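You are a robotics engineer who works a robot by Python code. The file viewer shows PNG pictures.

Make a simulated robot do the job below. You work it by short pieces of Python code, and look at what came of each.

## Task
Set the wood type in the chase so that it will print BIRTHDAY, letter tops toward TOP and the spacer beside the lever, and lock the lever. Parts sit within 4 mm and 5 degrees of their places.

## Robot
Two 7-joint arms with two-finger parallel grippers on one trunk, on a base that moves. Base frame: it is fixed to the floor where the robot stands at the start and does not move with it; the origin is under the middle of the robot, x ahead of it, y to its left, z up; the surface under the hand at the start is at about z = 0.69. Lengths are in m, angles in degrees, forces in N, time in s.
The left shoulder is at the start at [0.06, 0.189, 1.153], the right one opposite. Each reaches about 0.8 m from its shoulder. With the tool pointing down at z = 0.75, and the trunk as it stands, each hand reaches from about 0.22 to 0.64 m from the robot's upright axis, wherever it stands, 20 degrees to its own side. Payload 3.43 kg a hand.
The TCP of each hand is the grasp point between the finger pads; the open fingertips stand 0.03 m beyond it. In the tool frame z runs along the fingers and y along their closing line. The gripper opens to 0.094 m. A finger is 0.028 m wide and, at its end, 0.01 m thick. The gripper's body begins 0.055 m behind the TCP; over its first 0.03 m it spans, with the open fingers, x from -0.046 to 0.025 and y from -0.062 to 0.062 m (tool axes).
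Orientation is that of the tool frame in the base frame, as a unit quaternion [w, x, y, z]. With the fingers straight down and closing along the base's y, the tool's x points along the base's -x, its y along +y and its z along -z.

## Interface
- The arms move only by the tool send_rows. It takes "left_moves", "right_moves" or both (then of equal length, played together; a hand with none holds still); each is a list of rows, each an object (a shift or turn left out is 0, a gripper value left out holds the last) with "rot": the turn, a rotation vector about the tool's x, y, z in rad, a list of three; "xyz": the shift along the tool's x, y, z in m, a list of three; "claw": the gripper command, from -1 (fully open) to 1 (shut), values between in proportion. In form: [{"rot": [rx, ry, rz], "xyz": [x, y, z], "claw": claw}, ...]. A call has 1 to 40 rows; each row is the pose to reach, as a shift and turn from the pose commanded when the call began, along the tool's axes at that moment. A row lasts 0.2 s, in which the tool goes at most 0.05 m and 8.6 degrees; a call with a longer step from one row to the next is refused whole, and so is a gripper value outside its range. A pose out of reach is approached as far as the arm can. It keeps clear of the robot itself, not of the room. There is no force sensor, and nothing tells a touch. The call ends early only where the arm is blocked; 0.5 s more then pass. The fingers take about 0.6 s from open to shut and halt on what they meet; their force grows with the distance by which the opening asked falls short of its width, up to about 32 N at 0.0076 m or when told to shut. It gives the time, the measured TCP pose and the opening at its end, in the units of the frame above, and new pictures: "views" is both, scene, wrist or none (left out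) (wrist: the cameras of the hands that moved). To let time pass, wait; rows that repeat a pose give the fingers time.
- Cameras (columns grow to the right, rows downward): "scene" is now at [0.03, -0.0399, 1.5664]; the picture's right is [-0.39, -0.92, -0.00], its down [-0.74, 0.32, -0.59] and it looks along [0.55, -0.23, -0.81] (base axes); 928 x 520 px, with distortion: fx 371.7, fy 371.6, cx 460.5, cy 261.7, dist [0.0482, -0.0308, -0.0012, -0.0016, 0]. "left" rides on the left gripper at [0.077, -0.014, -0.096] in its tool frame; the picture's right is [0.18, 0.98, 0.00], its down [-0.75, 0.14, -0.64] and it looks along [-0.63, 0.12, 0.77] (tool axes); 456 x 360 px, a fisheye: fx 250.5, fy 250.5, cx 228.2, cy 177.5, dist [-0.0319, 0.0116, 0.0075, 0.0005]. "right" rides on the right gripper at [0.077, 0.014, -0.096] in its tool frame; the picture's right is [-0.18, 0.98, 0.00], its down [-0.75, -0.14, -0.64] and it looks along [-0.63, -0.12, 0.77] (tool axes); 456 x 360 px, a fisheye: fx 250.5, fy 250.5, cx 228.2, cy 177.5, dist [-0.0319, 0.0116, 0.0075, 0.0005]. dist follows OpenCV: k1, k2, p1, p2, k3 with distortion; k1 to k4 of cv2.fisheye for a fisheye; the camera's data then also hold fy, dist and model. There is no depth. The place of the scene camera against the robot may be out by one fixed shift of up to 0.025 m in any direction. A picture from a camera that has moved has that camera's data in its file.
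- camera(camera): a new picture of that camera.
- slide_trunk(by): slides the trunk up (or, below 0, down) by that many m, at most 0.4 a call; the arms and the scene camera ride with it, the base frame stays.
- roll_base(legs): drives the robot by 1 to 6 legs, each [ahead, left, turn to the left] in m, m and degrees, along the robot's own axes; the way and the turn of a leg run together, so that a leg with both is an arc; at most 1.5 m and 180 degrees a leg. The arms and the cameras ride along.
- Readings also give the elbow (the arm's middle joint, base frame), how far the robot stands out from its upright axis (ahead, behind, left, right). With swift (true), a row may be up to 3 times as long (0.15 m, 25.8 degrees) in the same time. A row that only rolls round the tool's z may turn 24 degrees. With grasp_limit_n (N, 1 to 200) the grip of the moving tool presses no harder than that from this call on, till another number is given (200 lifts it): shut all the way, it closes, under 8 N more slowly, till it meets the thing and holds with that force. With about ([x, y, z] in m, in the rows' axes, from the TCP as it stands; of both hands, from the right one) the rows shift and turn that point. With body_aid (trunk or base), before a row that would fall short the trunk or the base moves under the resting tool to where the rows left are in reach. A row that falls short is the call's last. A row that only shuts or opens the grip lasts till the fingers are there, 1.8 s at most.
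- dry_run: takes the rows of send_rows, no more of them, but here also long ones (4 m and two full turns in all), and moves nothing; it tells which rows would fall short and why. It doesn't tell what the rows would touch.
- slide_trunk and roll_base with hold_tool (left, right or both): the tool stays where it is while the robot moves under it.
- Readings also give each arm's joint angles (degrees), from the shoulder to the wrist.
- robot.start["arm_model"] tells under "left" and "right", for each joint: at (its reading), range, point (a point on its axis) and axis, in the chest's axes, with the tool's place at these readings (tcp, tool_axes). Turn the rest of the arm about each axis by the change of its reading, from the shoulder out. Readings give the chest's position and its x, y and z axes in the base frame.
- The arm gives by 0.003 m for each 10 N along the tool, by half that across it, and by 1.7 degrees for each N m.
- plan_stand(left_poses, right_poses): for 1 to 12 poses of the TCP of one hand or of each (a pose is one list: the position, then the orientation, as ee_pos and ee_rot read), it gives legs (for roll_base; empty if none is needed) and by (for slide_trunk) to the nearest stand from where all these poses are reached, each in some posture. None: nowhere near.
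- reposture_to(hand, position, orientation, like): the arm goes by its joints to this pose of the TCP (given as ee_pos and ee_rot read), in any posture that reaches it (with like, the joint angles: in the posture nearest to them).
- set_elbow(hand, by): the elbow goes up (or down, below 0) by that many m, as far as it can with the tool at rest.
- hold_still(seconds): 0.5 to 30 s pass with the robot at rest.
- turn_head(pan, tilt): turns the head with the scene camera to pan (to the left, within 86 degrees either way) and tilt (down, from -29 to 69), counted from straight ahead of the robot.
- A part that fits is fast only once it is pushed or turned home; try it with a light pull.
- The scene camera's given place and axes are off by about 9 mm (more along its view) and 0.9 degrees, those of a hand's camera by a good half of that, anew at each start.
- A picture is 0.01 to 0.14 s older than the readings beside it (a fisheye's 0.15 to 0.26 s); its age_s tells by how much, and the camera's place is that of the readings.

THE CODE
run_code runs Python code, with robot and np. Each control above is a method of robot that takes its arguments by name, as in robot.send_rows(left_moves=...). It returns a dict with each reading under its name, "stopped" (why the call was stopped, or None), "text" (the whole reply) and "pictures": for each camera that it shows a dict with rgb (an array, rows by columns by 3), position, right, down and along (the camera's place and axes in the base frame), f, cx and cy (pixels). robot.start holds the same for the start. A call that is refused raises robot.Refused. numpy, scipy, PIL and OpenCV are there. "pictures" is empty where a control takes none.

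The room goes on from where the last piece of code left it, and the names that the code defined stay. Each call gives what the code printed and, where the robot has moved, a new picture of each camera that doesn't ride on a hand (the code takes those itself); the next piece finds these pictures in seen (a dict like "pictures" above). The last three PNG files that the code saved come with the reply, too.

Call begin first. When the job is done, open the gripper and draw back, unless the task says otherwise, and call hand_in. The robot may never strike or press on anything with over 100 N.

Request:
begin()

```text
The code runs in /workdir/runs/start0.
t: 0.0
left_ee_pos: [0.4142, 0.0028, 0.9396]
left_ee_rot: [-0.001, 0.0, 1.0, 0.001]
left_opening: 0.0942
left_joint angles: [-27.6, 32.1, 19.0, 98.1, 0.0, 30.8, 27.5]
left_elbow: [0.2653, 0.0833, 1.3603]
right_ee_pos: [0.2079, -0.5168, 0.9474]
right_ee_rot: [-0.001, 0.0, 1.0, 0.0]
right_opening: 0.0938
right_joint angles: [65.9, 22.7, 26.0, 104.4, 0.0, 26.8, -65.8]
right_elbow: [0.145, -0.3767, 1.3782]
trunk travel left (down, up): [-0.725, 0.265]
robot x, y, heading: [0.0013, 0.0004, 0.2]
stands out: [0.468, 0.23, 0.276, 0.578]
chest position: [0.0031, -0.0013, 1.1525]
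chest axes: [[1.0, 0.0, -0.0011], [0.0, 1.0, 0.0016], [0.0011, -0.0016, 1.0]]
head pan, tilt: [-23.0, 53.6]
at 0 s; pictures: scene
```

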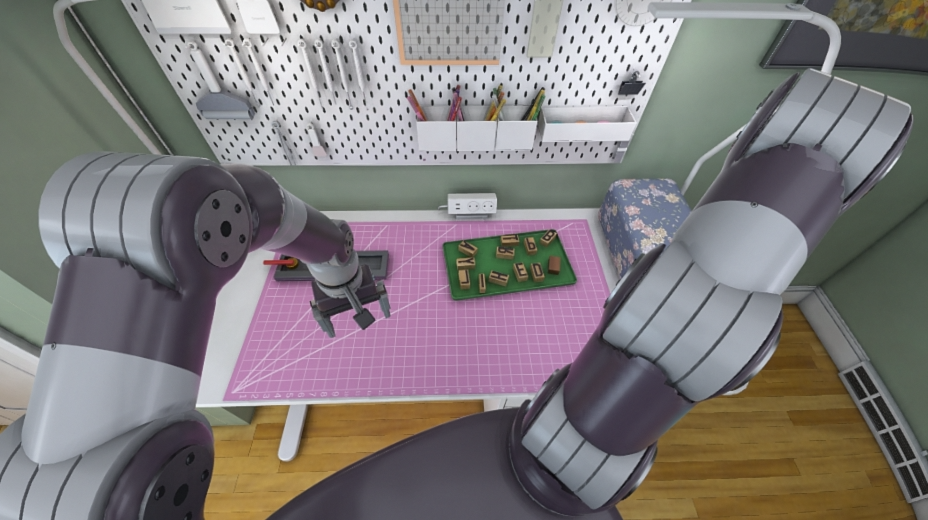

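```python
import numpy as np, cv2
from PIL import Image
s=robot.start
for k,v in s.items():
    if k!='pictures': print(k, v if k!='text' else '')
for k,v in s['pictures'].items():
    print(k,{a:b for a,b in v.items() if a!='rgb'})
im=s['pictures']['scene']['rgb']
Image.fromarray(im[200:340,240:620]).resize((1520,560),Image.BICUBIC).save('a.png')
r=robot.camera(camera='left')
p=r['pictures']['left']
print({a:b for a,b in p.items() if a!='rgb'})
Image.fromarray(p['rgb']).resize((912,720),Image.BICUBIC).save('b.png')
```

```text
stopped None
text 
t 0.0
left_ee_pos [0.4142, 0.0028, 0.9396]
left_ee_rot [-0.001, 0.0, 1.0, 0.001]
left_opening 0.0942
left_joint angles [-27.6, 32.1, 19.0, 98.1, 0.0, 30.8, 27.5]
left_elbow [0.2653, 0.0833, 1.3603]
right_ee_pos [0.2079, -0.5168, 0.9474]
right_ee_rot [-0.001, 0.0, 1.0, 0.0]
right_opening 0.0938
right_joint angles [65.9, 22.7, 26.0, 104.4, 0.0, 26.8, -65.8]
right_elbow [0.145, -0.3767, 1.3782]
trunk travel left (down, up) [-0.725, 0.265]
robot x, y, heading [0.0013, 0.0004, 0.2]
stands out [0.468, 0.23, 0.276, 0.578]
chest position [0.0031, -0.0013, 1.1525]
chest axes [[1.0, 0.0, -0.0011], [0.0, 1.0, 0.0016], [0.0011, -0.0016, 1.0]]
head pan, tilt [-23.0, 53.6]
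arm_model {'left': {'at': [-27.56, 32.07, 19.03, 98.09, 0.05, 30.78, 27.52], 'range': [[-129.0, 129.0], [-18.0, 155.0], [-26.0, 95.0], [2.0, 147.0], [-164.0, 164.0], [-115.0, 55.0], [-172.0, 172.0]], 'point': [[0.0589, 0.1905, -0.0998], [0.0588, 0.1906, 0.0002], [0.1334, 0.1518, 0.1348], [0.2621, 0.0847, 0.2078], [0.3279, 0.0503, 0.1513], [0.4116, 0.0065, -0.0065], [0.4117, 0.0064, -0.0765]], 'axis': [[-0.0011, 0.0016, 1.0], [0.4627, 0.8865, -0.0009], [0.4627, 0.8865, -0.0009], [0.4627, 0.8865, -0.0009], [-0.4549, 0.2383, 0.8581], [0.4621, 0.8868, -0.0013], [-0.0012, 0.0021, 1.0]], 'slides': [False, False, False, False, False, False, False], 'tcp': [0.4118, 0.0061, -0.2115], 'tool_axes': [[-1.0, 0.0, -0.0012], [0.0, 1.0, -0.0021], [0.0012, -0.0021, -1.0]]}, 'right': {'at': [65.86, 22.73, 25.96, 104.42, -0.02, 26.84, -65.84], 'range': [[-129.0, 129.0], [-18.0, 155.0], [-26.0, 95.0], [2.0, 147.0], [-164.0, 164.0], [-115.0, 55.0], [-172.0, 172.0]], 'point': [[0.0589, -0.1872, -0.0992], [0.0588, -0.187, 0.0008], [0.0837, -0.2428, 0.1473], [0.1418, -0.3724, 0.2263], [0.1705, -0.4364, 0.1649], [0.2047, -0.5126, 0.001], [0.2048, -0.5127, -0.069]], 'axis': [[0.0011, -0.0016, -1.0], [0.9125, 0.409, 0.0003], [0.9125, 0.409, 0.0003], [0.9125, 0.409, 0.0003], [0.1858, -0.4139, -0.8911], [0.9124, 0.4093, 0.0001], [0.0012, -0.0023, -1.0]], 'slides': [False, False, False, False, False, False, False], 'tcp': [0.2049, -0.513, -0.204], 'tool_axes': [[-1.0, -0.0001, -0.0012], [-0.0001, 1.0, -0.0023], [0.0012, -0.0023, -1.0]]}}
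scene {'position': array([ 0.03  , -0.0399,  1.5664]), 'right': array([-0.3908, -0.9205, -0.001 ]), 'down': array([-0.7411,  0.3153, -0.5927]), 'along': array([ 0.5459, -0.2309, -0.8054]), 'f': 371.7, 'cx': 460.5, 'cy': 261.7, 'fy': 371.6, 'dist': array([ 0.0482, -0.0308, -0.0012, -0.0016,  0.    ]), 'model': 'radial', 'age_s': 0.041}
right {'position': array([ 0.1294, -0.5026,  1.0421]), 'right': array([0.1837, 0.983 , 0.    ]), 'down': array([ 0.7545, -0.141 ,  0.641 ]), 'along': array([ 0.63  , -0.1178, -0.7676]), 'f': 250.5, 'cx': 228.2, 'cy': 177.5, 'fy': 250.5, 'dist': array([-0.0319,  0.0116,  0.0075,  0.0005]), 'model': 'fisheye', 'age_s': 0.199}
left {'position': array([ 0.3377, -0.0117,  1.0343]), 'right': array([-1.839e-01,  9.829e-01,  6.000e-04]), 'down': array([0.7535, 0.1406, 0.6423]), 'along': array([ 0.6312,  0.1186, -0.7665]), 'f': 250.5, 'cx': 228.2, 'cy': 177.5, 'fy': 250.5, 'dist': array([-0.0319,  0.0116,  0.0075,  0.0005]), 'model': 'fisheye', 'age_s': 0.23}
{'position': array([ 0.3377, -0.0117,  1.0343]), 'right': array([-1.839e-01,  9.829e-01,  6.000e-04]), 'down': array([0.7535, 0.1406, 0.6423]), 'along': array([ 0.6312,  0.1186, -0.7665]), 'f': 250.5, 'cx': 228.2, 'cy': 177.5, 'fy': 250.5, 'dist': array([-0.0319,  0.0116,  0.0075,  0.0005]), 'model': 'fisheye', 'age_s': 0.23}
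at 0 s; pictures: a.png, b.png
```

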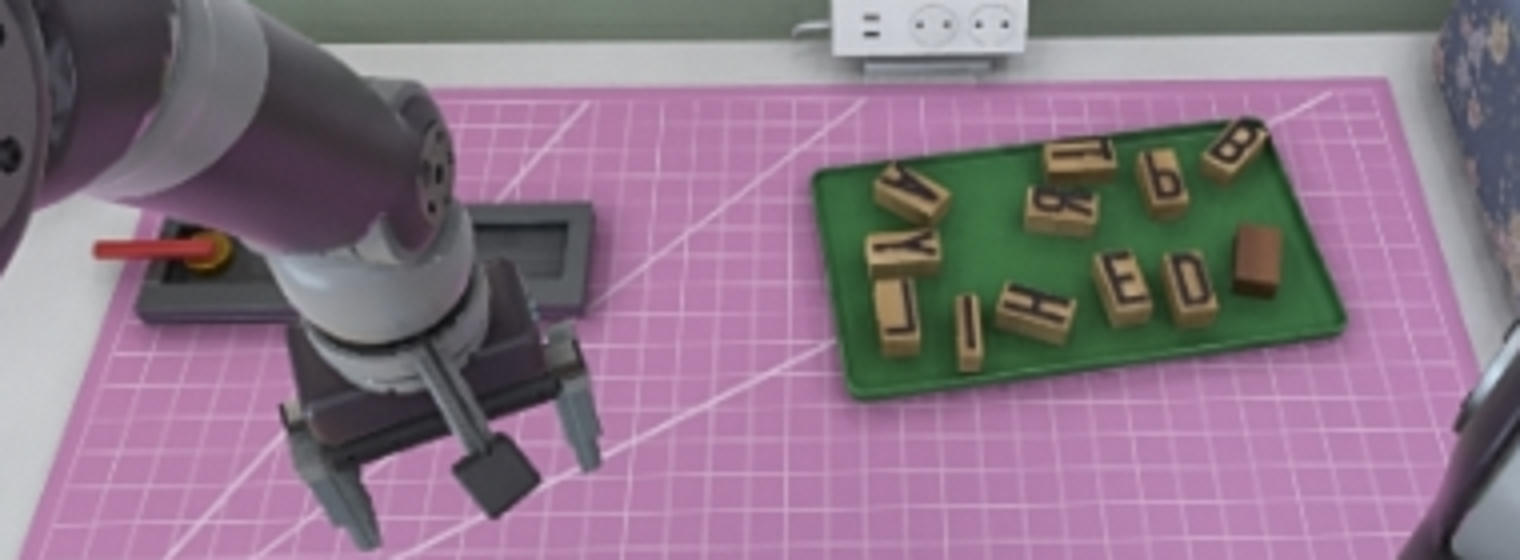

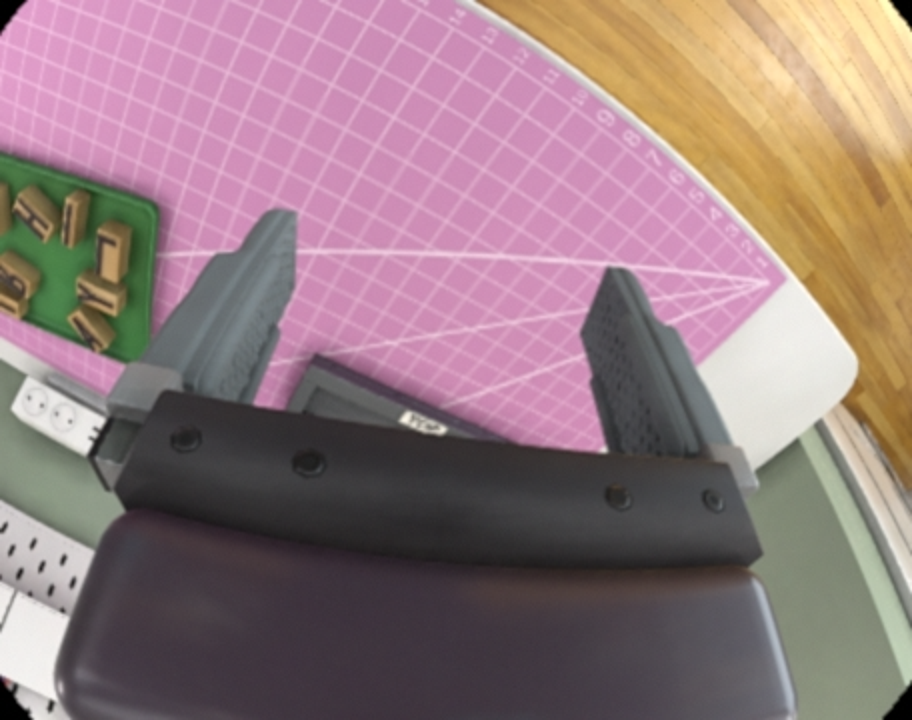

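```python
from scipy.spatial.transform import Rotation as Rot
def q2R(q): return Rot.from_quat([q[1],q[2],q[3],q[0]]).as_matrix()
def R2q(R):
    x,y,z,w=Rot.from_matrix(R).as_quat(); return [w,x,y,z]
def Kof(p): return np.array([[p['f'],0,p['cx']],[0,p.get('fy',p['f']),p['cy']],[0,0,1.]])
def rays(p,uv):
    uv=np.array(uv,float).reshape(-1,1,2)
    if p['model']=='fisheye': n=cv2.fisheye.undistortPoints(uv,Kof(p),np.array(p['dist'],float))
    else: n=cv2.undistortPoints(uv,Kof(p),np.array(p['dist'],float))
    n=n.reshape(-1,2)
    d=n[:,:1]*p['right']+n[:,1:]*p['down']+p['along']
    return d/np.linalg.norm(d,axis=1,keepdims=True)
def onz(p,uv,z):
    d=rays(p,uv); t=(z-p['position'][2])/d[:,2]
    return p['position']+d*t[:,None]
def proj(p,X):
    X=np.array(X,float).reshape(-1,3)-p['position']
    c=np.stack([X@p['right'],X@p['down'],X@p['along']],1)
    if p['model']=='fisheye':
        r=np.hypot(c[:,0],c[:,1]); th=np.arctan2(r,c[:,2]); k=p['dist']
        td=th*(1+k[0]*th**2+k[1]*th**4+k[2]*th**6+k[3]*th**8)
        s=td/np.maximum(r,1e-12)
        return np.stack([p['f']*c[:,0]*s+p['cx'],p['fy']*c[:,1]*s+p['cy']],1)
    u,_=cv2.projectPoints(c.reshape(-1,1,3),np.zeros(3),np.zeros(3),Kof(p),np.array(p['dist'],float))
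    return u.reshape(-1,2)
ps=s['pictures']['scene']
pts={'tray1':(443,243),'tray2':(555,230),'tray3':(577,281),'tray4':(453,300),'chase1':(388,251),'chase2':(386,279),'chase3':(274,280),'lev':(292,263),'mat1':(224,401),'mat2':(587,220),'mat3':(563,391),'tabfl':(196,406),'tabbr':(598,208)}
for k,v in pts.items(): print(k,onz(ps,v,0.69).round(3))
```

```text
tray1 [[ 0.71 -0.27  0.69]]
tray2 [[ 0.622 -0.61   0.69 ]]
tray3 [[ 0.434 -0.566  0.69 ]]
tray4 [[ 0.513 -0.222  0.69 ]]
chase1 [[ 0.745 -0.108  0.69 ]]
chase2 [[ 0.65  -0.074  0.69 ]]
chase3 [[0.769 0.213 0.69 ]]
lev [[0.81  0.159 0.69 ]]
mat1 [[0.472 0.354 0.69 ]]
mat2 [[ 0.618 -0.725  0.69 ]]
mat3 [[ 0.188 -0.364  0.69 ]]
tabfl [[0.485 0.412 0.69 ]]
tabbr [[ 0.648 -0.788  0.69 ]]
at 0 s; pictures: none, as the robot has not moved
```

```python
ST={'r':s}
def upd(r):
    if 'left_ee_pos' in r or 'right_ee_pos' in r:
        d=dict(ST['r']); d.update({k:v for k,v in r.items()}); ST['r']=d
    return r
def pose(h):
    r=ST['r']; return np.array(r[h+'_ee_pos'],float), q2R(r[h+'_ee_rot'])
def Rdown(yaw):  # yaw 0: the start orientation
    return Rot.from_euler('z',yaw,degrees=True).as_matrix()@np.diag([-1.,1,-1])
CMD={h:(pose(h)[0],Rdown(0)) for h in ('left','right')}
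def mkrows(h,P,R=None,step=0.03,astep=7,claw=None,frm=None,nmin=1):
    p0,R0=frm if frm is not None else CMD[h]
    if R is None: R=R0
    P=np.array(P,float)
    d=R0.T@(P-p0); rv=Rot.from_matrix(R0.T@R).as_rotvec()
    n=max(nmin,int(np.ceil(np.linalg.norm(d)/step)),int(np.ceil(np.degrees(np.linalg.norm(rv))/astep)))
    rows=[]
    for i in range(1,n+1):
        row={'xyz':(d*i/n).tolist(),'rot':(rv*i/n).tolist()}
        if claw is not None: row['claw']=claw
        rows.append(row)
    return rows,P,R
def go(h,P,R=None,step=0.03,astep=7,claw=None,views='none',verbose=True,**kw):
    rows,P,R=mkrows(h,P,R,step,astep,claw)
    assert len(rows)<=40,len(rows)
    a={h+'_moves':rows}; a.update(kw)
    if views!='none': a['views']=views
    r=upd(robot.send_rows(**a))
    p,Rm=pose(h)
    e=p-P; ea=np.degrees(Rot.from_matrix(Rm@R.T).as_rotvec())
    if r['stopped']:
        print('STOPPED',r['stopped']); print(r['text']); CMD[h]=(p,Rm)
    else: CMD[h]=(P,R)
    if verbose: print(h,'at',p.round(4),'err mm',(e*1000).round(1),'deg',ea.round(2),'open',r.get(h+'_opening'))
    return r
r=go('left',[0.30,0.40,0.98],Rdown(0),step=0.04)
print(r['text'])
print(onz(ps,[(290,460),(510,405)],0.02))
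```

```text
left at [0.2987 0.4021 0.9812] err mm [-1.3  2.1  1.2] deg [-0.23  0.   -0.11] open 0.0942
t: 2.7
left_ee_pos: [0.2987, 0.4021, 0.9812]
left_ee_rot: [0.0, 0.001, 1.0, -0.002]
left_opening: 0.0942
left_joint angles: [41.8, 15.0, 22.9, 115.1, 0.4, 27.2, -42.2]
left_elbow: [0.1816, 0.2998, 1.4098]
right_ee_pos: [0.2076, -0.5157, 0.9459]
right_ee_rot: [-0.001, 0.0, 1.0, 0.001]
right_opening: 0.0938
right_joint angles: [65.9, 22.9, 25.9, 104.2, 0.0, 27.0, -65.9]
right_elbow: [0.145, -0.3767, 1.3782]
left joints allow a turn about the tool's z of: [130.0, -210.0]
trunk travel left (down, up): [-0.725, 0.265]
robot x, y, heading: [0.0013, 0.0004, 0.2]
stands out: [0.354, 0.23, 0.463, 0.577]
chest position: [0.0, 0.0011, 1.1517]
chest axes: [[1.0, -0.0001, -0.0005], [0.0001, 1.0, 0.0], [0.0005, 0.0, 1.0]]
head pan, tilt: [-23.0, 53.6]
[[ 0.49039924  0.44437853  0.02      ]
 [ 0.34402954 -0.38734017  0.02      ]]
at 3 s; pictures: scene
```

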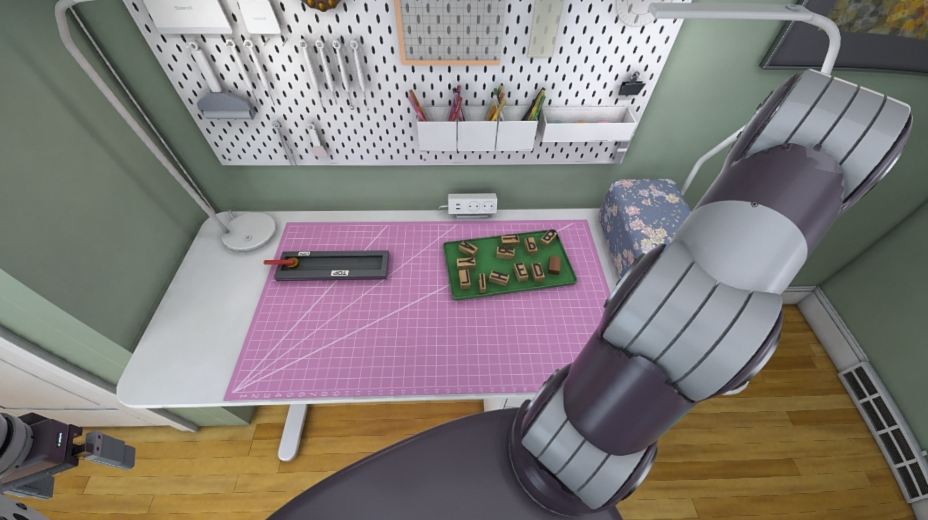

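```python
ps=seen['scene']
def crop(p,x0,y0,x1,y1,k,name):
    Image.fromarray(p['rgb'][y0:y1,x0:x1]).resize((int((x1-x0)*k),int((y1-y0)*k)),Image.BICUBIC).save(name)
crop(ps,250,235,400,295,8,'a.png')
crop(ps,430,215,590,310,8,'b.png')
r=upd(robot.turn_head(pan=-22,tilt=69))
```

```text
at 4 s; pictures: scene, a.png, b.png
```

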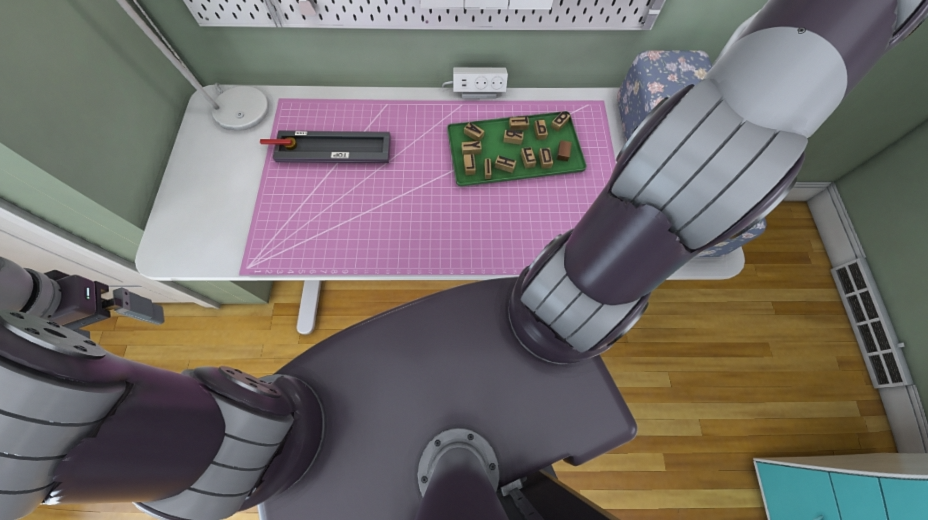

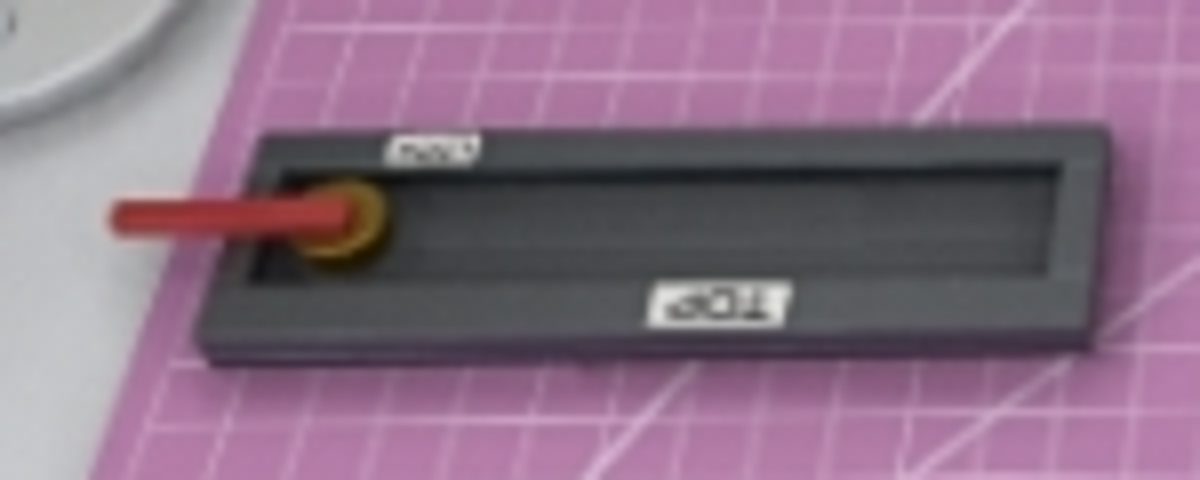

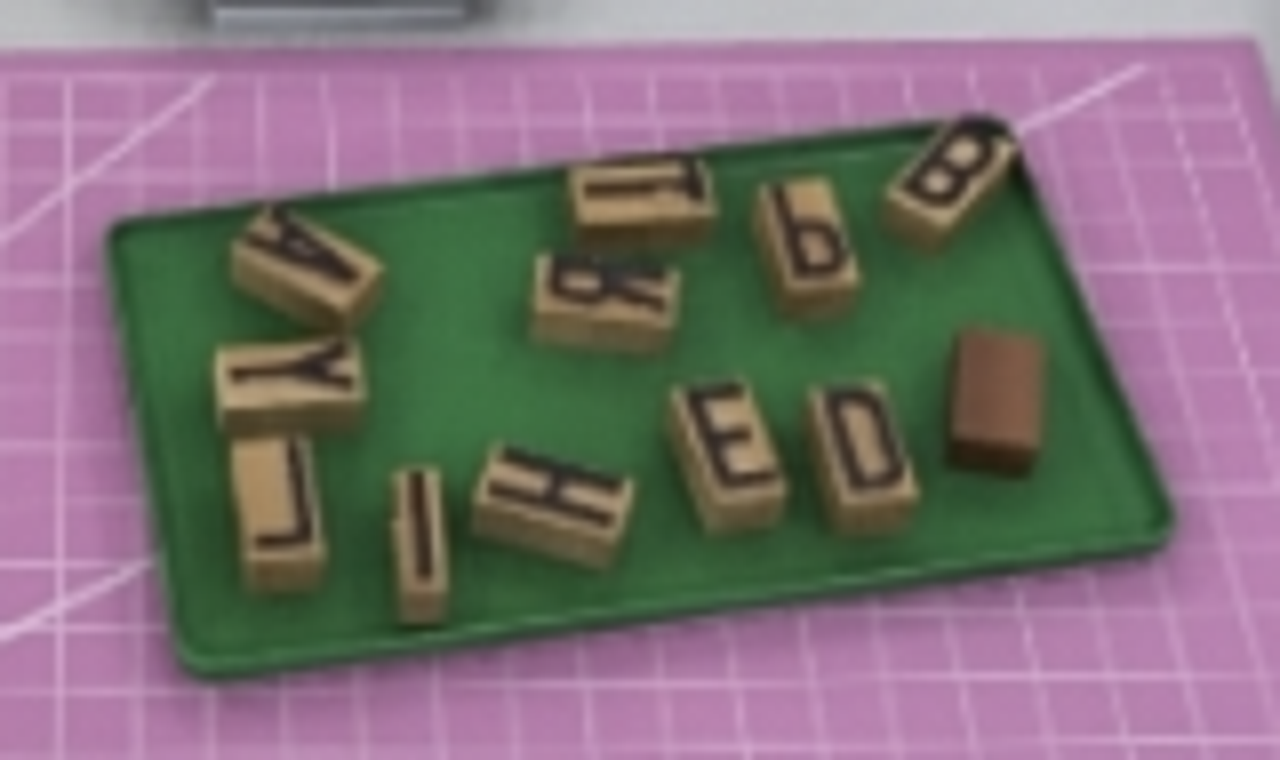

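```python
def cam(h,name=None,k=2):
    r=robot.camera(camera=h); p=r['pictures'][h]
    if name: Image.fromarray(p['rgb']).resize((int(p['rgb'].shape[1]*k),int(p['rgb'].shape[0]*k)),Image.BICUBIC).save(name)
    return p
r=go('left',[0.20,0.50,0.95],Rdown(-80),step=0.04)
print(r['stands out'])
cam('left','a.png')
cam('right','b.png')
crop(ps,440,370,560,430,8,'c.png')
```

```text
left at [0.1995 0.502  0.951 ] err mm [-0.5  2.   1. ] deg [ 0.03 -0.32 -0.02] open 0.0942
[0.262, 0.23, 0.602, 0.577]
at 7 s; pictures: scene, a.png, b.png, c.png
```

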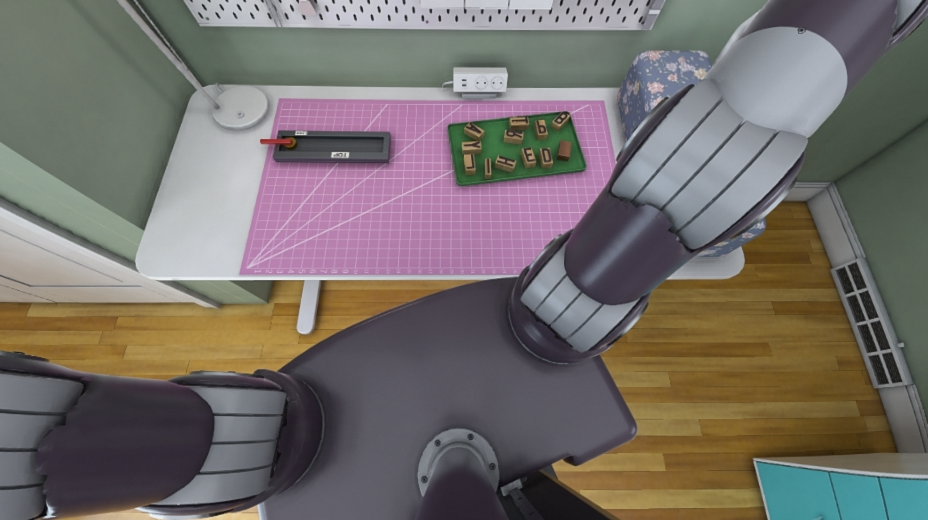

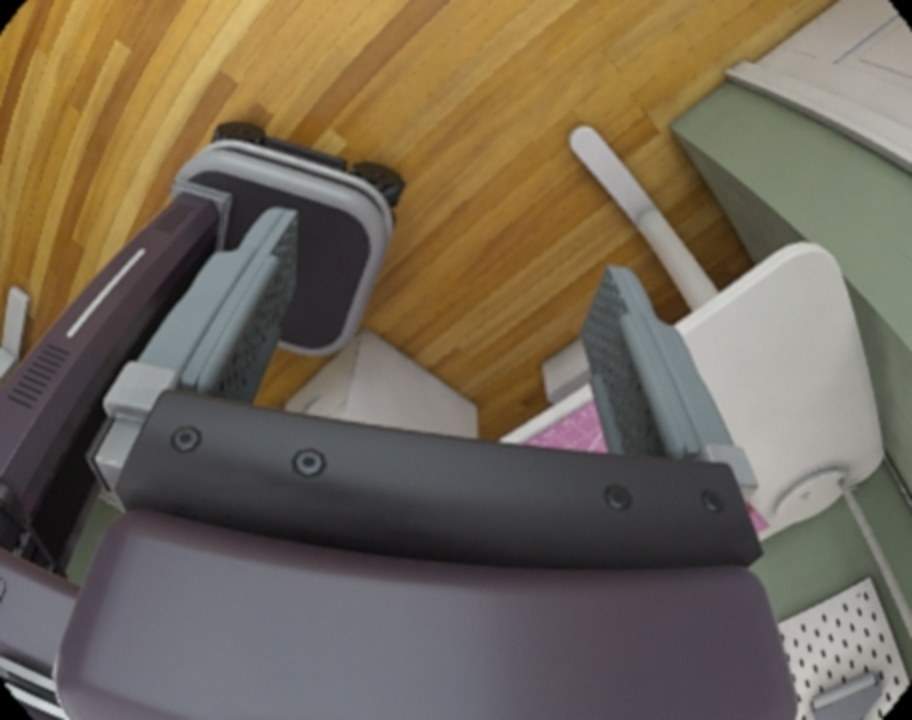

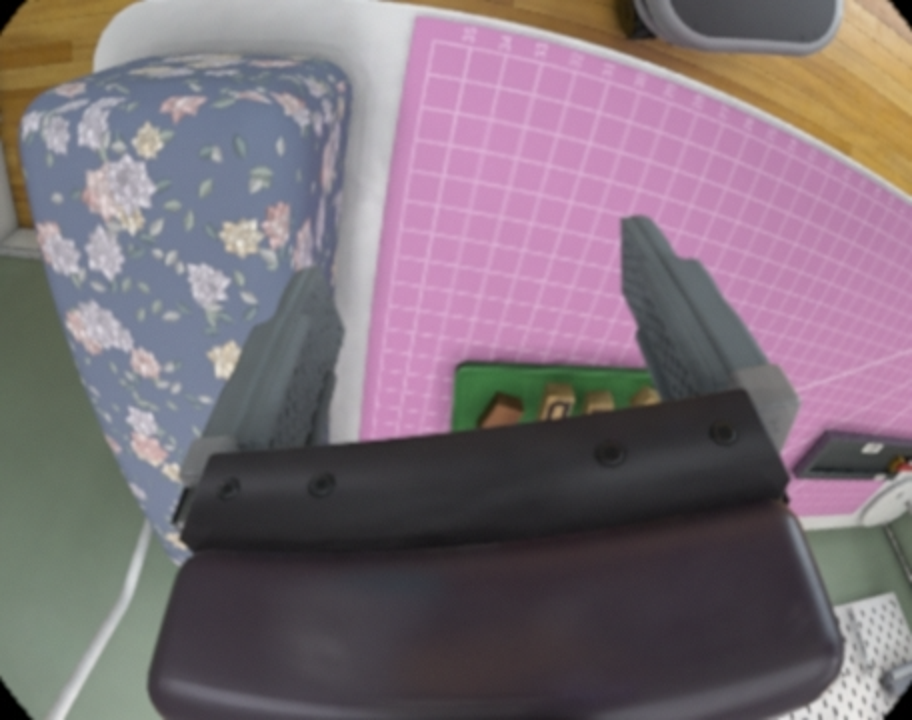

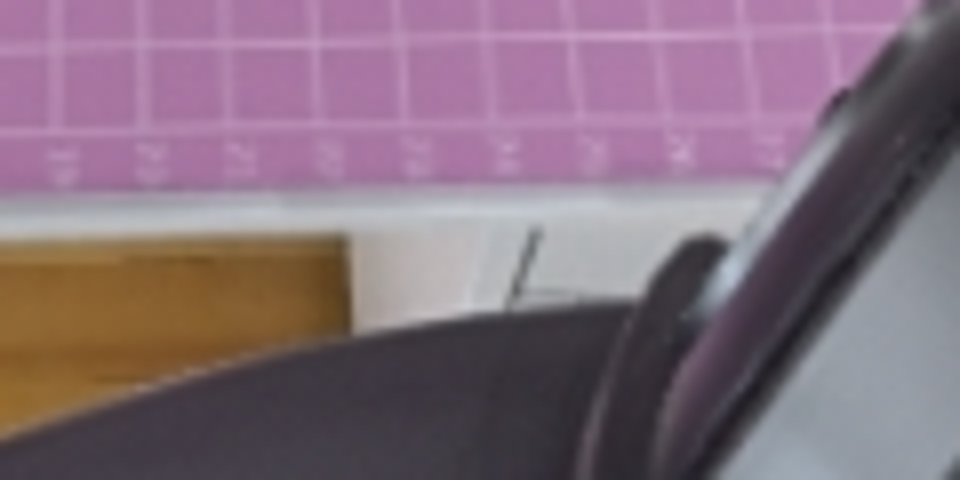

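```python
TH=np.radians(-21.6); nT=np.array([np.cos(TH),np.sin(TH),0]); lT=np.array([-np.sin(TH),np.cos(TH),0])
def T(X): X=np.array(X).reshape(-1,3); return np.stack([X@nT,X@lT,X[:,2]],1)
def B(n,l,z): return n*nT+l*lT+np.array([0,0,z])
pl=cam('left')
for k,(uv,z) in {'drawer fl':((365,330),0),'drawer bl':((477,405),0),'foot':((578,130),0),'wheel':((400,190),0.05),'wheel2':((220,135),0.05),'base fr':((340,345),0.2),'base fl':((393,220),0.2),'wall corner':((672,125),0)}.items():
    X=onz(pl,np.array(uv)/2,z); print(k,X.round(3),T(X).round(3))
R=Rdown(-80)@Rot.from_euler('y',25,degrees=True).as_matrix()
print(R)
r=go('left',[0.20,0.45,0.95],R)
pl2=cam('left','a.png')
```

```text
drawer fl [[ 0.228 -0.251  0.   ]] [[ 0.305 -0.149  0.   ]]
drawer bl [[ 0.612 -0.409  0.   ]] [[ 0.72  -0.155  0.   ]]
foot [[0.508 0.429 0.   ]] [[0.314 0.586 0.   ]]
wheel [[0.199 0.175 0.05 ]] [[0.121 0.236 0.05 ]]
wheel2 [[-0.218  0.19   0.05 ]] [[-0.273  0.096  0.05 ]]
base fr [[ 0.175 -0.153  0.2  ]] [[ 0.219 -0.078  0.2  ]]
base fl [[0.201 0.173 0.2  ]] [[0.123 0.235 0.2  ]]
wall corner [[0.698 0.539 0.   ]] [[0.451 0.758 0.   ]]
[[-0.1573787   0.98480775 -0.07338689]
 [ 0.89253894  0.17364818  0.41619774]
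 [ 0.42261826  0.         -0.90630779]]
left at [0.1992 0.4519 0.9503] err mm [-0.8  1.9  0.3] deg [-0.08 -0.05 -0.04] open 0.0942
at 8 s; pictures: scene, a.png
```

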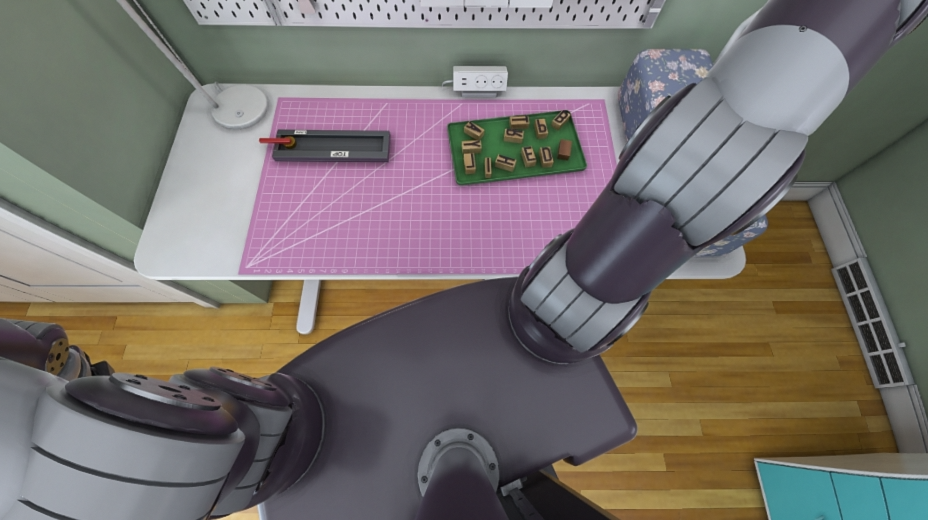

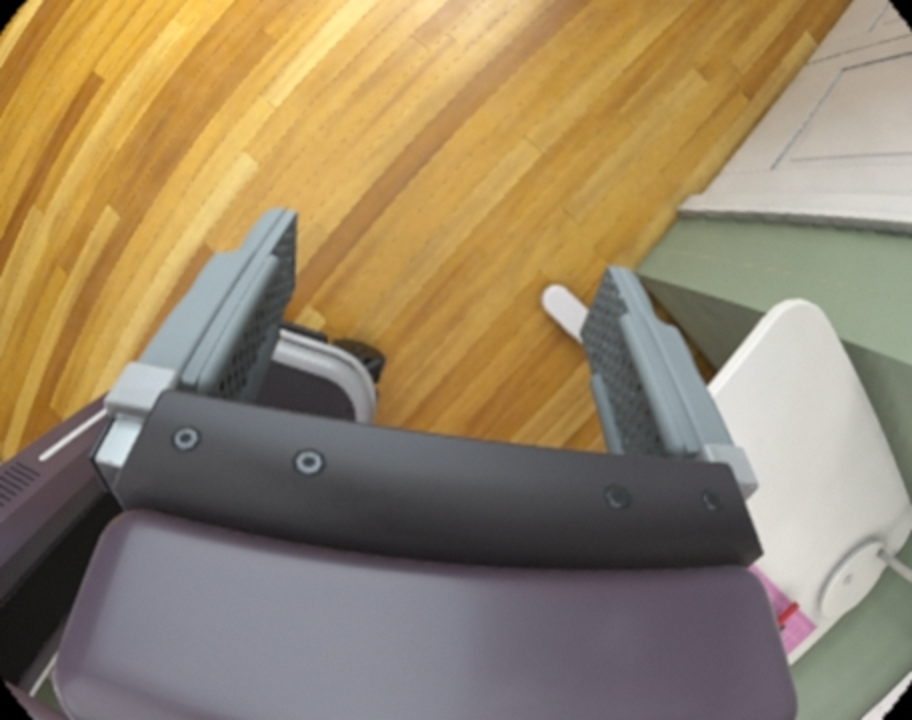

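```python
R=Rdown(-50)@Rot.from_euler('y',-25,degrees=True).as_matrix()
print(R)
r=go('left',B(0.12,0.42,0.85),R)
pl2=cam('left','a.png')
r=go('left',B(0.10,0.42,0.70),R)
pl3=cam('left','b.png')
print(r['stands out'])
```

```text
[[-0.58256342  0.76604444  0.27165378]
 [ 0.69427204  0.64278761 -0.32374437]
 [-0.42261826  0.         -0.90630779]]
left at [0.265  0.3487 0.8502] err mm [-1.2  2.4  0.2] deg [0.09 0.11 0.07] open 0.0942
left at [0.2463 0.3544 0.6995] err mm [-1.3  0.7 -0.5] deg [0.09 0.11 0.07] open 0.0942
[0.306, 0.23, 0.54, 0.577]
at 13 s; pictures: scene, a.png, b.png
```

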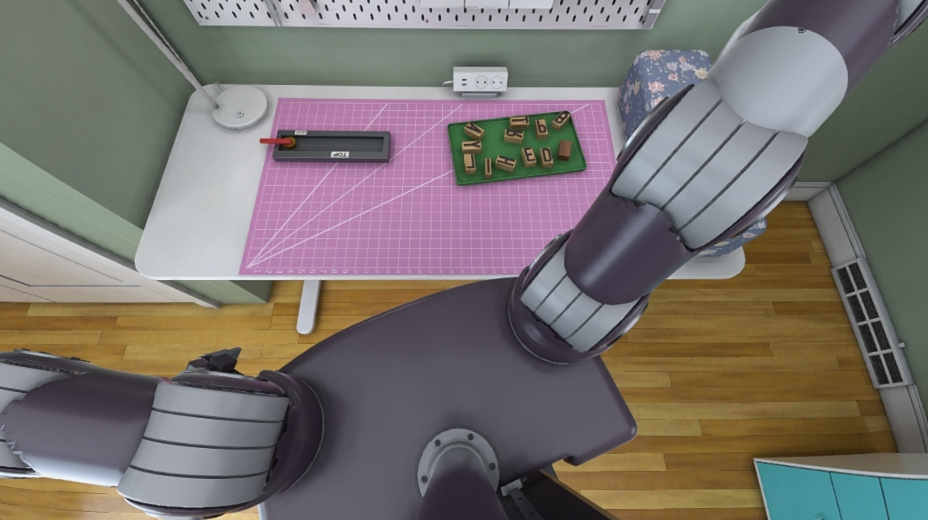

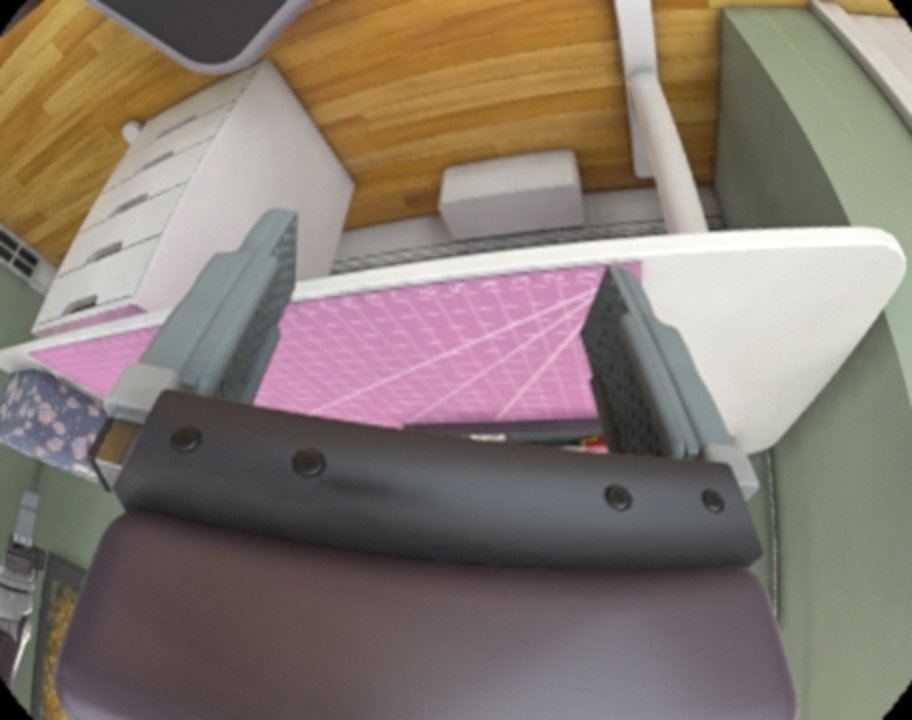

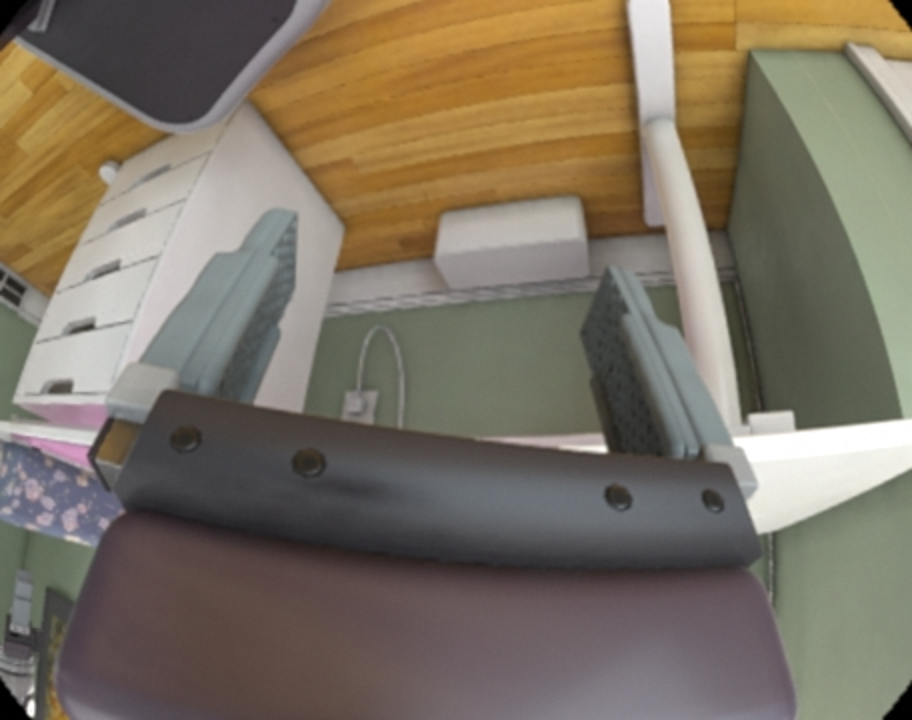

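```python
def tri(obs):
    A=np.zeros((3,3)); b=np.zeros(3); L=[]
    for p,uv in obs:
        d=rays(p,uv)[0]; M=np.eye(3)-np.outer(d,d); A+=M; b+=M@p['position']; L.append((M,p['position']))
    X=np.linalg.solve(A,b)
    return X,[round(float(np.linalg.norm(M@(X-c)))*1000,1) for M,c in L]
for k,(uv,z) in {'box l':((440,213),0),'box r':((580,197),0),'drawer fl':((250,100),0),'drawer bl':((343,228),0),'foot':((630,30),0.01),'column':((52,8),0.2),'column2':((43,30),0.2),'base c':((195,130),0.2)}.items():
    X=onz(pl3,np.array(uv)/2,z); print(k,X.round(3),T(X).round(3))
for k,(uv,z) in {'col':((225,205),0.2),'col2':((178,188),0.2)}.items():
    X=onz(pl,np.array(uv)/2,z); print(k,X.round(3),T(X).round(3))
for k,(uv,z) in {'lampbase':((246,231),0.70),'lampbase r':((275,228),0.70),'cover near-left bottom':((618,280),0.69),'cover far-left bottom':((600,212),0.69),'pegboard bottom':((420,165),0.9),'wall':((420,209),0.69),'B':((549,236),0.715),'spacer':((555,263),0.71),'leverpiv':((293,261),0.72),'levertip':((264,262),0.73),'chase r':((382,263),0.70)}.items():
    X=onz(ps,np.array(uv),z); print(k,X.round(3),T(X).round(3))
r=go('left',B(0.10,0.42,0.95),Rdown(0))
```

```text
box l [[ 0.752 -0.194  0.   ]] [[0.77  0.097 0.   ]]
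box r [[0.878 0.093 0.   ]] [[0.782 0.41  0.   ]]
drawer fl [[ 0.266 -0.253 -0.   ]] [[ 0.34  -0.137 -0.   ]]
drawer bl [[ 0.649 -0.419  0.   ]] [[ 0.757 -0.151  0.   ]]
foot [[0.565 0.369 0.01 ]] [[0.39  0.551 0.01 ]]
column [[-0.104 -0.127  0.2  ]] [[-0.05  -0.156  0.2  ]]
column2 [[-0.109 -0.175  0.2  ]] [[-0.037 -0.202  0.2  ]]
base c [[ 0.2   -0.188  0.2  ]] [[ 0.255 -0.101  0.2  ]]
col [[-0.127  0.108  0.2  ]] [[-0.157  0.053  0.2  ]]
col2 [[-0.236  0.119  0.2  ]] [[-0.263  0.024  0.2  ]]
lampbase [[0.978 0.267 0.7  ]] [[0.811 0.608 0.7  ]]
lampbase r [[0.957 0.185 0.7  ]] [[0.822 0.525 0.7  ]]
cover near-left bottom [[ 0.392 -0.673  0.69 ]] [[ 0.612 -0.481  0.69 ]]
cover far-left bottom [[ 0.631 -0.783  0.69 ]] [[ 0.875 -0.496  0.69 ]]
pegboard bottom [[ 0.828 -0.256  0.9  ]] [[0.864 0.067 0.9  ]]
wall [[ 0.873 -0.252  0.69 ]] [[0.904 0.087 0.69 ]]
B [[ 0.592 -0.564  0.715]] [[ 0.758 -0.307  0.715]]
spacer [[ 0.501 -0.531  0.71 ]] [[ 0.661 -0.309  0.71 ]]
leverpiv [[0.789 0.15  0.72 ]] [[0.679 0.43  0.72 ]]
levertip [[0.807 0.221 0.73 ]] [[0.669 0.502 0.73 ]]
chase r [[ 0.701 -0.077  0.7  ]] [[0.681 0.186 0.7  ]]
left at [0.2469 0.3553 0.9414] err mm [-0.7  1.6 -8.6] deg [-0.69 -1.37 -1.83] open 0.0942
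at 17 s; pictures: scene
```

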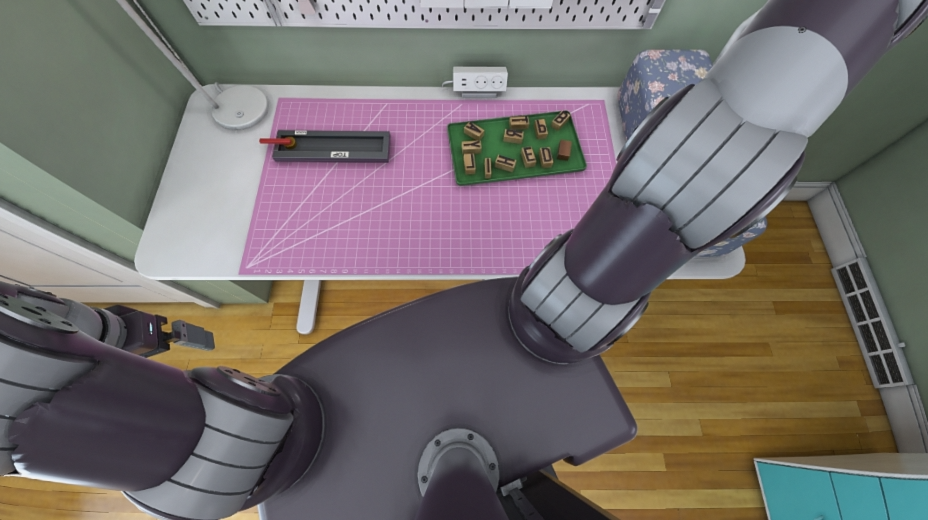

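```python
r=upd(robot.hold_still(seconds=0.5)); print(r['text'])
r=go('left',[0.34,0.33,0.97],Rdown(0))
r=go('right',[0.34,-0.33,0.97],Rdown(0))
print(r['text'])
d=B(-0.01,0.17,0)
r=upd(robot.roll_base(legs=[[d[0],d[1],0],[0,0,-21.8]]))
print(r['text'])
```

```text
t: 17.3
left_ee_pos: [0.2468, 0.3553, 0.9414]
left_ee_rot: [0.012, 0.016, 1.0, -0.006]
left_opening: 0.0942
left_joint angles: [43.2, 32.0, -5.7, 147.8, -164.4, -5.6, 119.5]
left_elbow: [0.1941, 0.3179, 1.4092]
right_ee_pos: [0.2077, -0.516, 0.9456]
right_ee_rot: [-0.001, 0.0, 1.0, 0.001]
right_opening: 0.0938
right_joint angles: [65.9, 23.3, 24.6, 105.1, -0.1, 27.1, -65.8]
right_elbow: [0.1424, -0.3731, 1.3774]
trunk travel left (down, up): [-0.723, 0.267]
robot x, y, heading: [0.0013, 0.0004, 0.2]
stands out: [0.292, 0.23, 0.418, 0.578]
chest position: [0.0007, 0.0002, 1.1498]
chest axes: [[1.0, 0.0, -0.0006], [0.0, 1.0, 0.0004], [0.0006, -0.0004, 1.0]]
head pan, tilt: [-22.1, 68.7]
left at [0.2577 0.3511 0.945 ] err mm [-82.3  21.1 -25. ] deg [-0.92 -1.6  -1.83] open 0.0942
right at [ 0.3389 -0.33    0.9695] err mm [-1.1  0.  -0.5] deg [0.   0.11 0.  ] open 0.0938
t: 20.8
left_ee_pos: [0.2593, 0.3516, 0.9429]
left_ee_rot: [0.014, 0.016, 1.0, -0.008]
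left_opening: 0.0942
left_joint angles: [40.9, 32.1, -6.2, 146.8, -163.7, -6.8, 121.1]
left_elbow: [0.1998, 0.31, 1.4114]
right_ee_pos: [0.3389, -0.33, 0.9695]
right_ee_rot: [-0.001, 0.0, 1.0, 0.0]
right_opening: 0.0938
right_joint angles: [27.0, 13.2, 26.4, 115.2, 0.1, 25.2, -27.0]
right_elbow: [0.2097, -0.2631, 1.4077]
right joints allow a turn about the tool's z of: [200.0, -140.0]
trunk travel left (down, up): [-0.723, 0.267]
robot x, y, heading: [0.0013, 0.0004, 0.2]
stands out: [0.391, 0.23, 0.415, 0.391]
chest position: [0.0011, 0.0009, 1.1498]
chest axes: [[1.0, 0.0, -0.0009], [0.0, 1.0, -0.0002], [0.0009, 0.0002, 1.0]]
head pan, tilt: [-22.1, 68.7]
t: 23.6
left_ee_pos: [0.4235, 0.3899, 0.9433]
left_ee_rot: [0.013, 0.205, 0.979, -0.009]
left_opening: 0.0942
left_joint angles: [40.9, 32.1, -6.2, 146.8, -163.8, -6.8, 121.1]
left_elbow: [0.3545, 0.3722, 1.4134]
right_ee_pos: [0.2453, -0.2701, 0.9706]
right_ee_rot: [-0.002, 0.189, 0.982, 0.0]
right_opening: 0.0938
right_joint angles: [26.9, 13.3, 26.4, 115.2, 0.1, 25.2, -27.0]
right_elbow: [0.1463, -0.1609, 1.4046]
trunk travel left (down, up): [-0.723, 0.267]
robot x, y, heading: [0.0532, 0.1566, -21.8]
stands out: [0.391, 0.247, 0.415, 0.391]
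chest position: [0.0538, 0.1595, 1.1493]
chest axes: [[0.9287, -0.3708, -0.001], [0.3708, 0.9287, -0.0003], [0.0011, -0.0001, 1.0]]
head pan, tilt: [-22.0, 68.7]
at 24 s; pictures: scene
```

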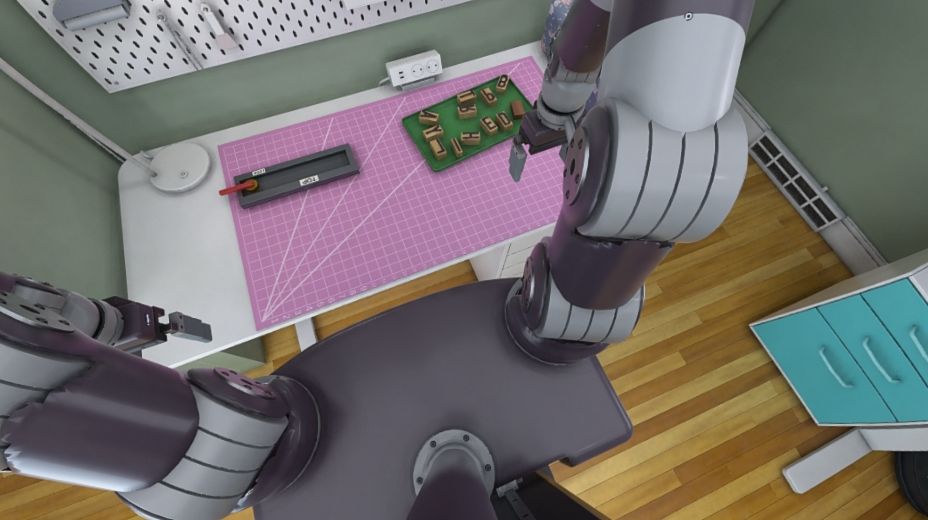

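```python
YAW=-21.6
def RT(yaw=0): return Rdown(YAW+yaw)
P=B(0.33,0.47,0.98)
try:
    r=upd(robot.reposture_to(hand='left',position=P.tolist(),orientation=R2q(RT(0)),like=[25,13,26,115,0,25,-25]))
    print(r['text'])
    CMD['left']=(P,RT(0))
except robot.Refused as e: print(e)
CMD['right']=pose('right')
r=upd(robot.turn_head(pan=0,tilt=48))
ps2=r['pictures']['scene']
```

```text
t: 26.9
left_ee_pos: [0.4793, 0.3154, 0.9805]
left_ee_rot: [-0.002, 0.186, 0.983, 0.0]
left_opening: 0.0942
left_joint angles: [22.2, 35.9, -26.9, 145.4, -0.4, 25.6, -21.6]
left_elbow: [0.3291, 0.3149, 1.4177]
right_ee_pos: [0.2453, -0.2703, 0.9704]
right_ee_rot: [0.0, 0.187, 0.982, 0.001]
right_opening: 0.0938
right_joint angles: [26.9, 20.9, 8.1, 125.8, 0.1, 25.2, -27.0]
right_elbow: [0.1463, -0.1609, 1.4046]
trunk travel left (down, up): [-0.723, 0.267]
robot x, y, heading: [0.0532, 0.1566, -21.7]
stands out: [0.391, 0.247, 0.365, 0.391]
chest position: [0.0541, 0.1599, 1.1354]
chest axes: [[0.929, -0.3702, -0.0012], [0.3702, 0.929, 0.0001], [0.0011, -0.0005, 1.0]]
head pan, tilt: [-22.1, 68.7]
at 28 s; pictures: scene
```

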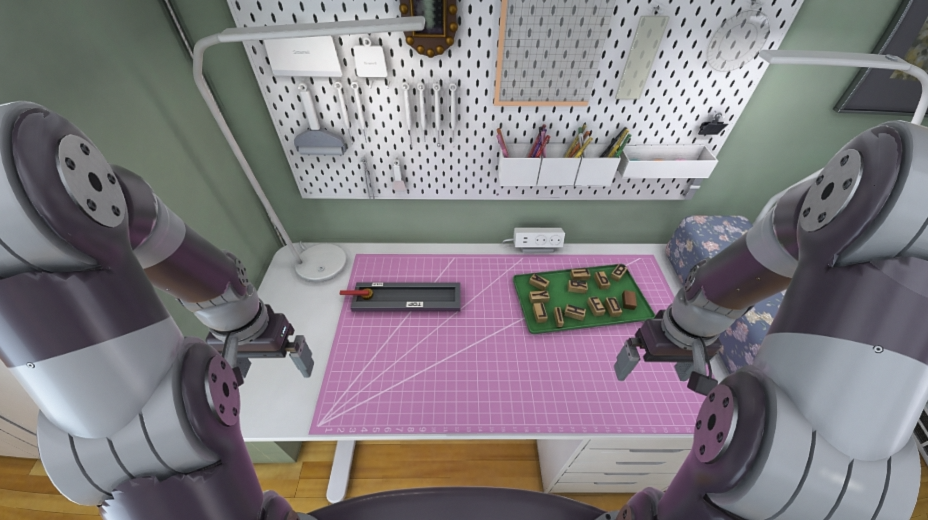

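```python
for k,(a,b) in {'R lamp tip':((651,10),(762,55)),'R lamp bend':((830,25),(922,72)),'L lamp bend':((65,8),(200,48)),'bin fl bottom':((418,150),(500,185)),'bin fl top':((416,122),(499,158)),'tray bin fr bottom':((631,139),(711,177)),'tray bin fr top':((637,121),(717,162)),'pegboard bl':((221,164),(302,198)),'cover top':((612,183),(688,218)),'lever tip':((264,262),(340,293)),'tray corner':((454,300),(530,333)),'mat corner':((224,401),(308,434)),'strip':((448,195),(514,229))}.items():
    X,e=tri([(ps,a),(ps2,b)]); print(k,T(X).round(3),e)
```

```text
R lamp tip [[ 0.734 -0.355  1.311]] [0.6, 0.6]
R lamp bend [[ 0.723 -0.668  1.296]] [1.4, 1.4]
L lamp bend [[0.792 0.64  1.304]] [2.7, 2.7]
bin fl bottom [[0.827 0.063 0.975]] [1.8, 1.8]
bin fl top [[0.877 0.066 1.021]] [1.0, 1.0]
tray bin fr bottom [[ 0.833 -0.47   0.991]] [2.3, 2.3]
tray bin fr top [[ 0.852 -0.477  1.025]] [4.8, 4.8]
pegboard bl [[0.902 0.623 0.874]] [3.2, 3.2]
cover top [[ 0.808 -0.456  0.873]] [0.3, 0.3]
lever tip [[0.662 0.497 0.736]] [2.5, 2.5]
tray corner [[ 0.558 -0.019  0.69 ]] [0.2, 0.2]
mat corner [[0.305 0.497 0.7  ]] [0.3, 0.3]
strip [[ 0.909 -0.006  0.742]] [1.8, 1.8]
at 28 s; pictures: none, as the robot has not moved
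```

```python
r=upd(robot.roll_base(legs=[[0.29,0,0]]))
print(r['text'])
CMD['right']=pose('right'); CMD['left']=pose('left')
r=upd(robot.turn_head(pan=0,tilt=66))
ps3=r['pictures']['scene']
print(T(pose('left')[0]),T(pose('right')[0]),T(r['chest position']))
```

```text
t: 30.6
left_ee_pos: [0.7498, 0.207, 0.9789]
left_ee_rot: [-0.003, 0.186, 0.983, 0.001]
left_opening: 0.0942
left_joint angles: [22.1, 36.0, -26.9, 145.3, -0.4, 25.7, -21.5]
left_elbow: [0.6023, 0.2062, 1.4146]
right_ee_pos: [0.516, -0.3782, 0.9682]
right_ee_rot: [-0.001, 0.187, 0.982, 0.001]
right_opening: 0.0938
right_joint angles: [26.9, 21.0, 8.1, 125.7, 0.0, 25.3, -26.9]
right_elbow: [0.4163, -0.2663, 1.4046]
trunk travel left (down, up): [-0.707, 0.283]
robot x, y, heading: [0.322, 0.0505, -21.6]
stands out: [0.393, 0.261, 0.365, 0.391]
chest position: [0.3252, 0.0514, 1.134]
chest axes: [[0.929, -0.3701, -0.0023], [0.3701, 0.929, 0.0001], [0.0021, -0.0009, 1.0]]
head pan, tilt: [-0.1, 48.1]
[[0.61940461 0.46884176 0.9803    ]] [[ 0.6175966  -0.16170287  0.9695    ]] [[0.2827753  0.16810119 1.1341    ]]
at 32 s; pictures: scene
```

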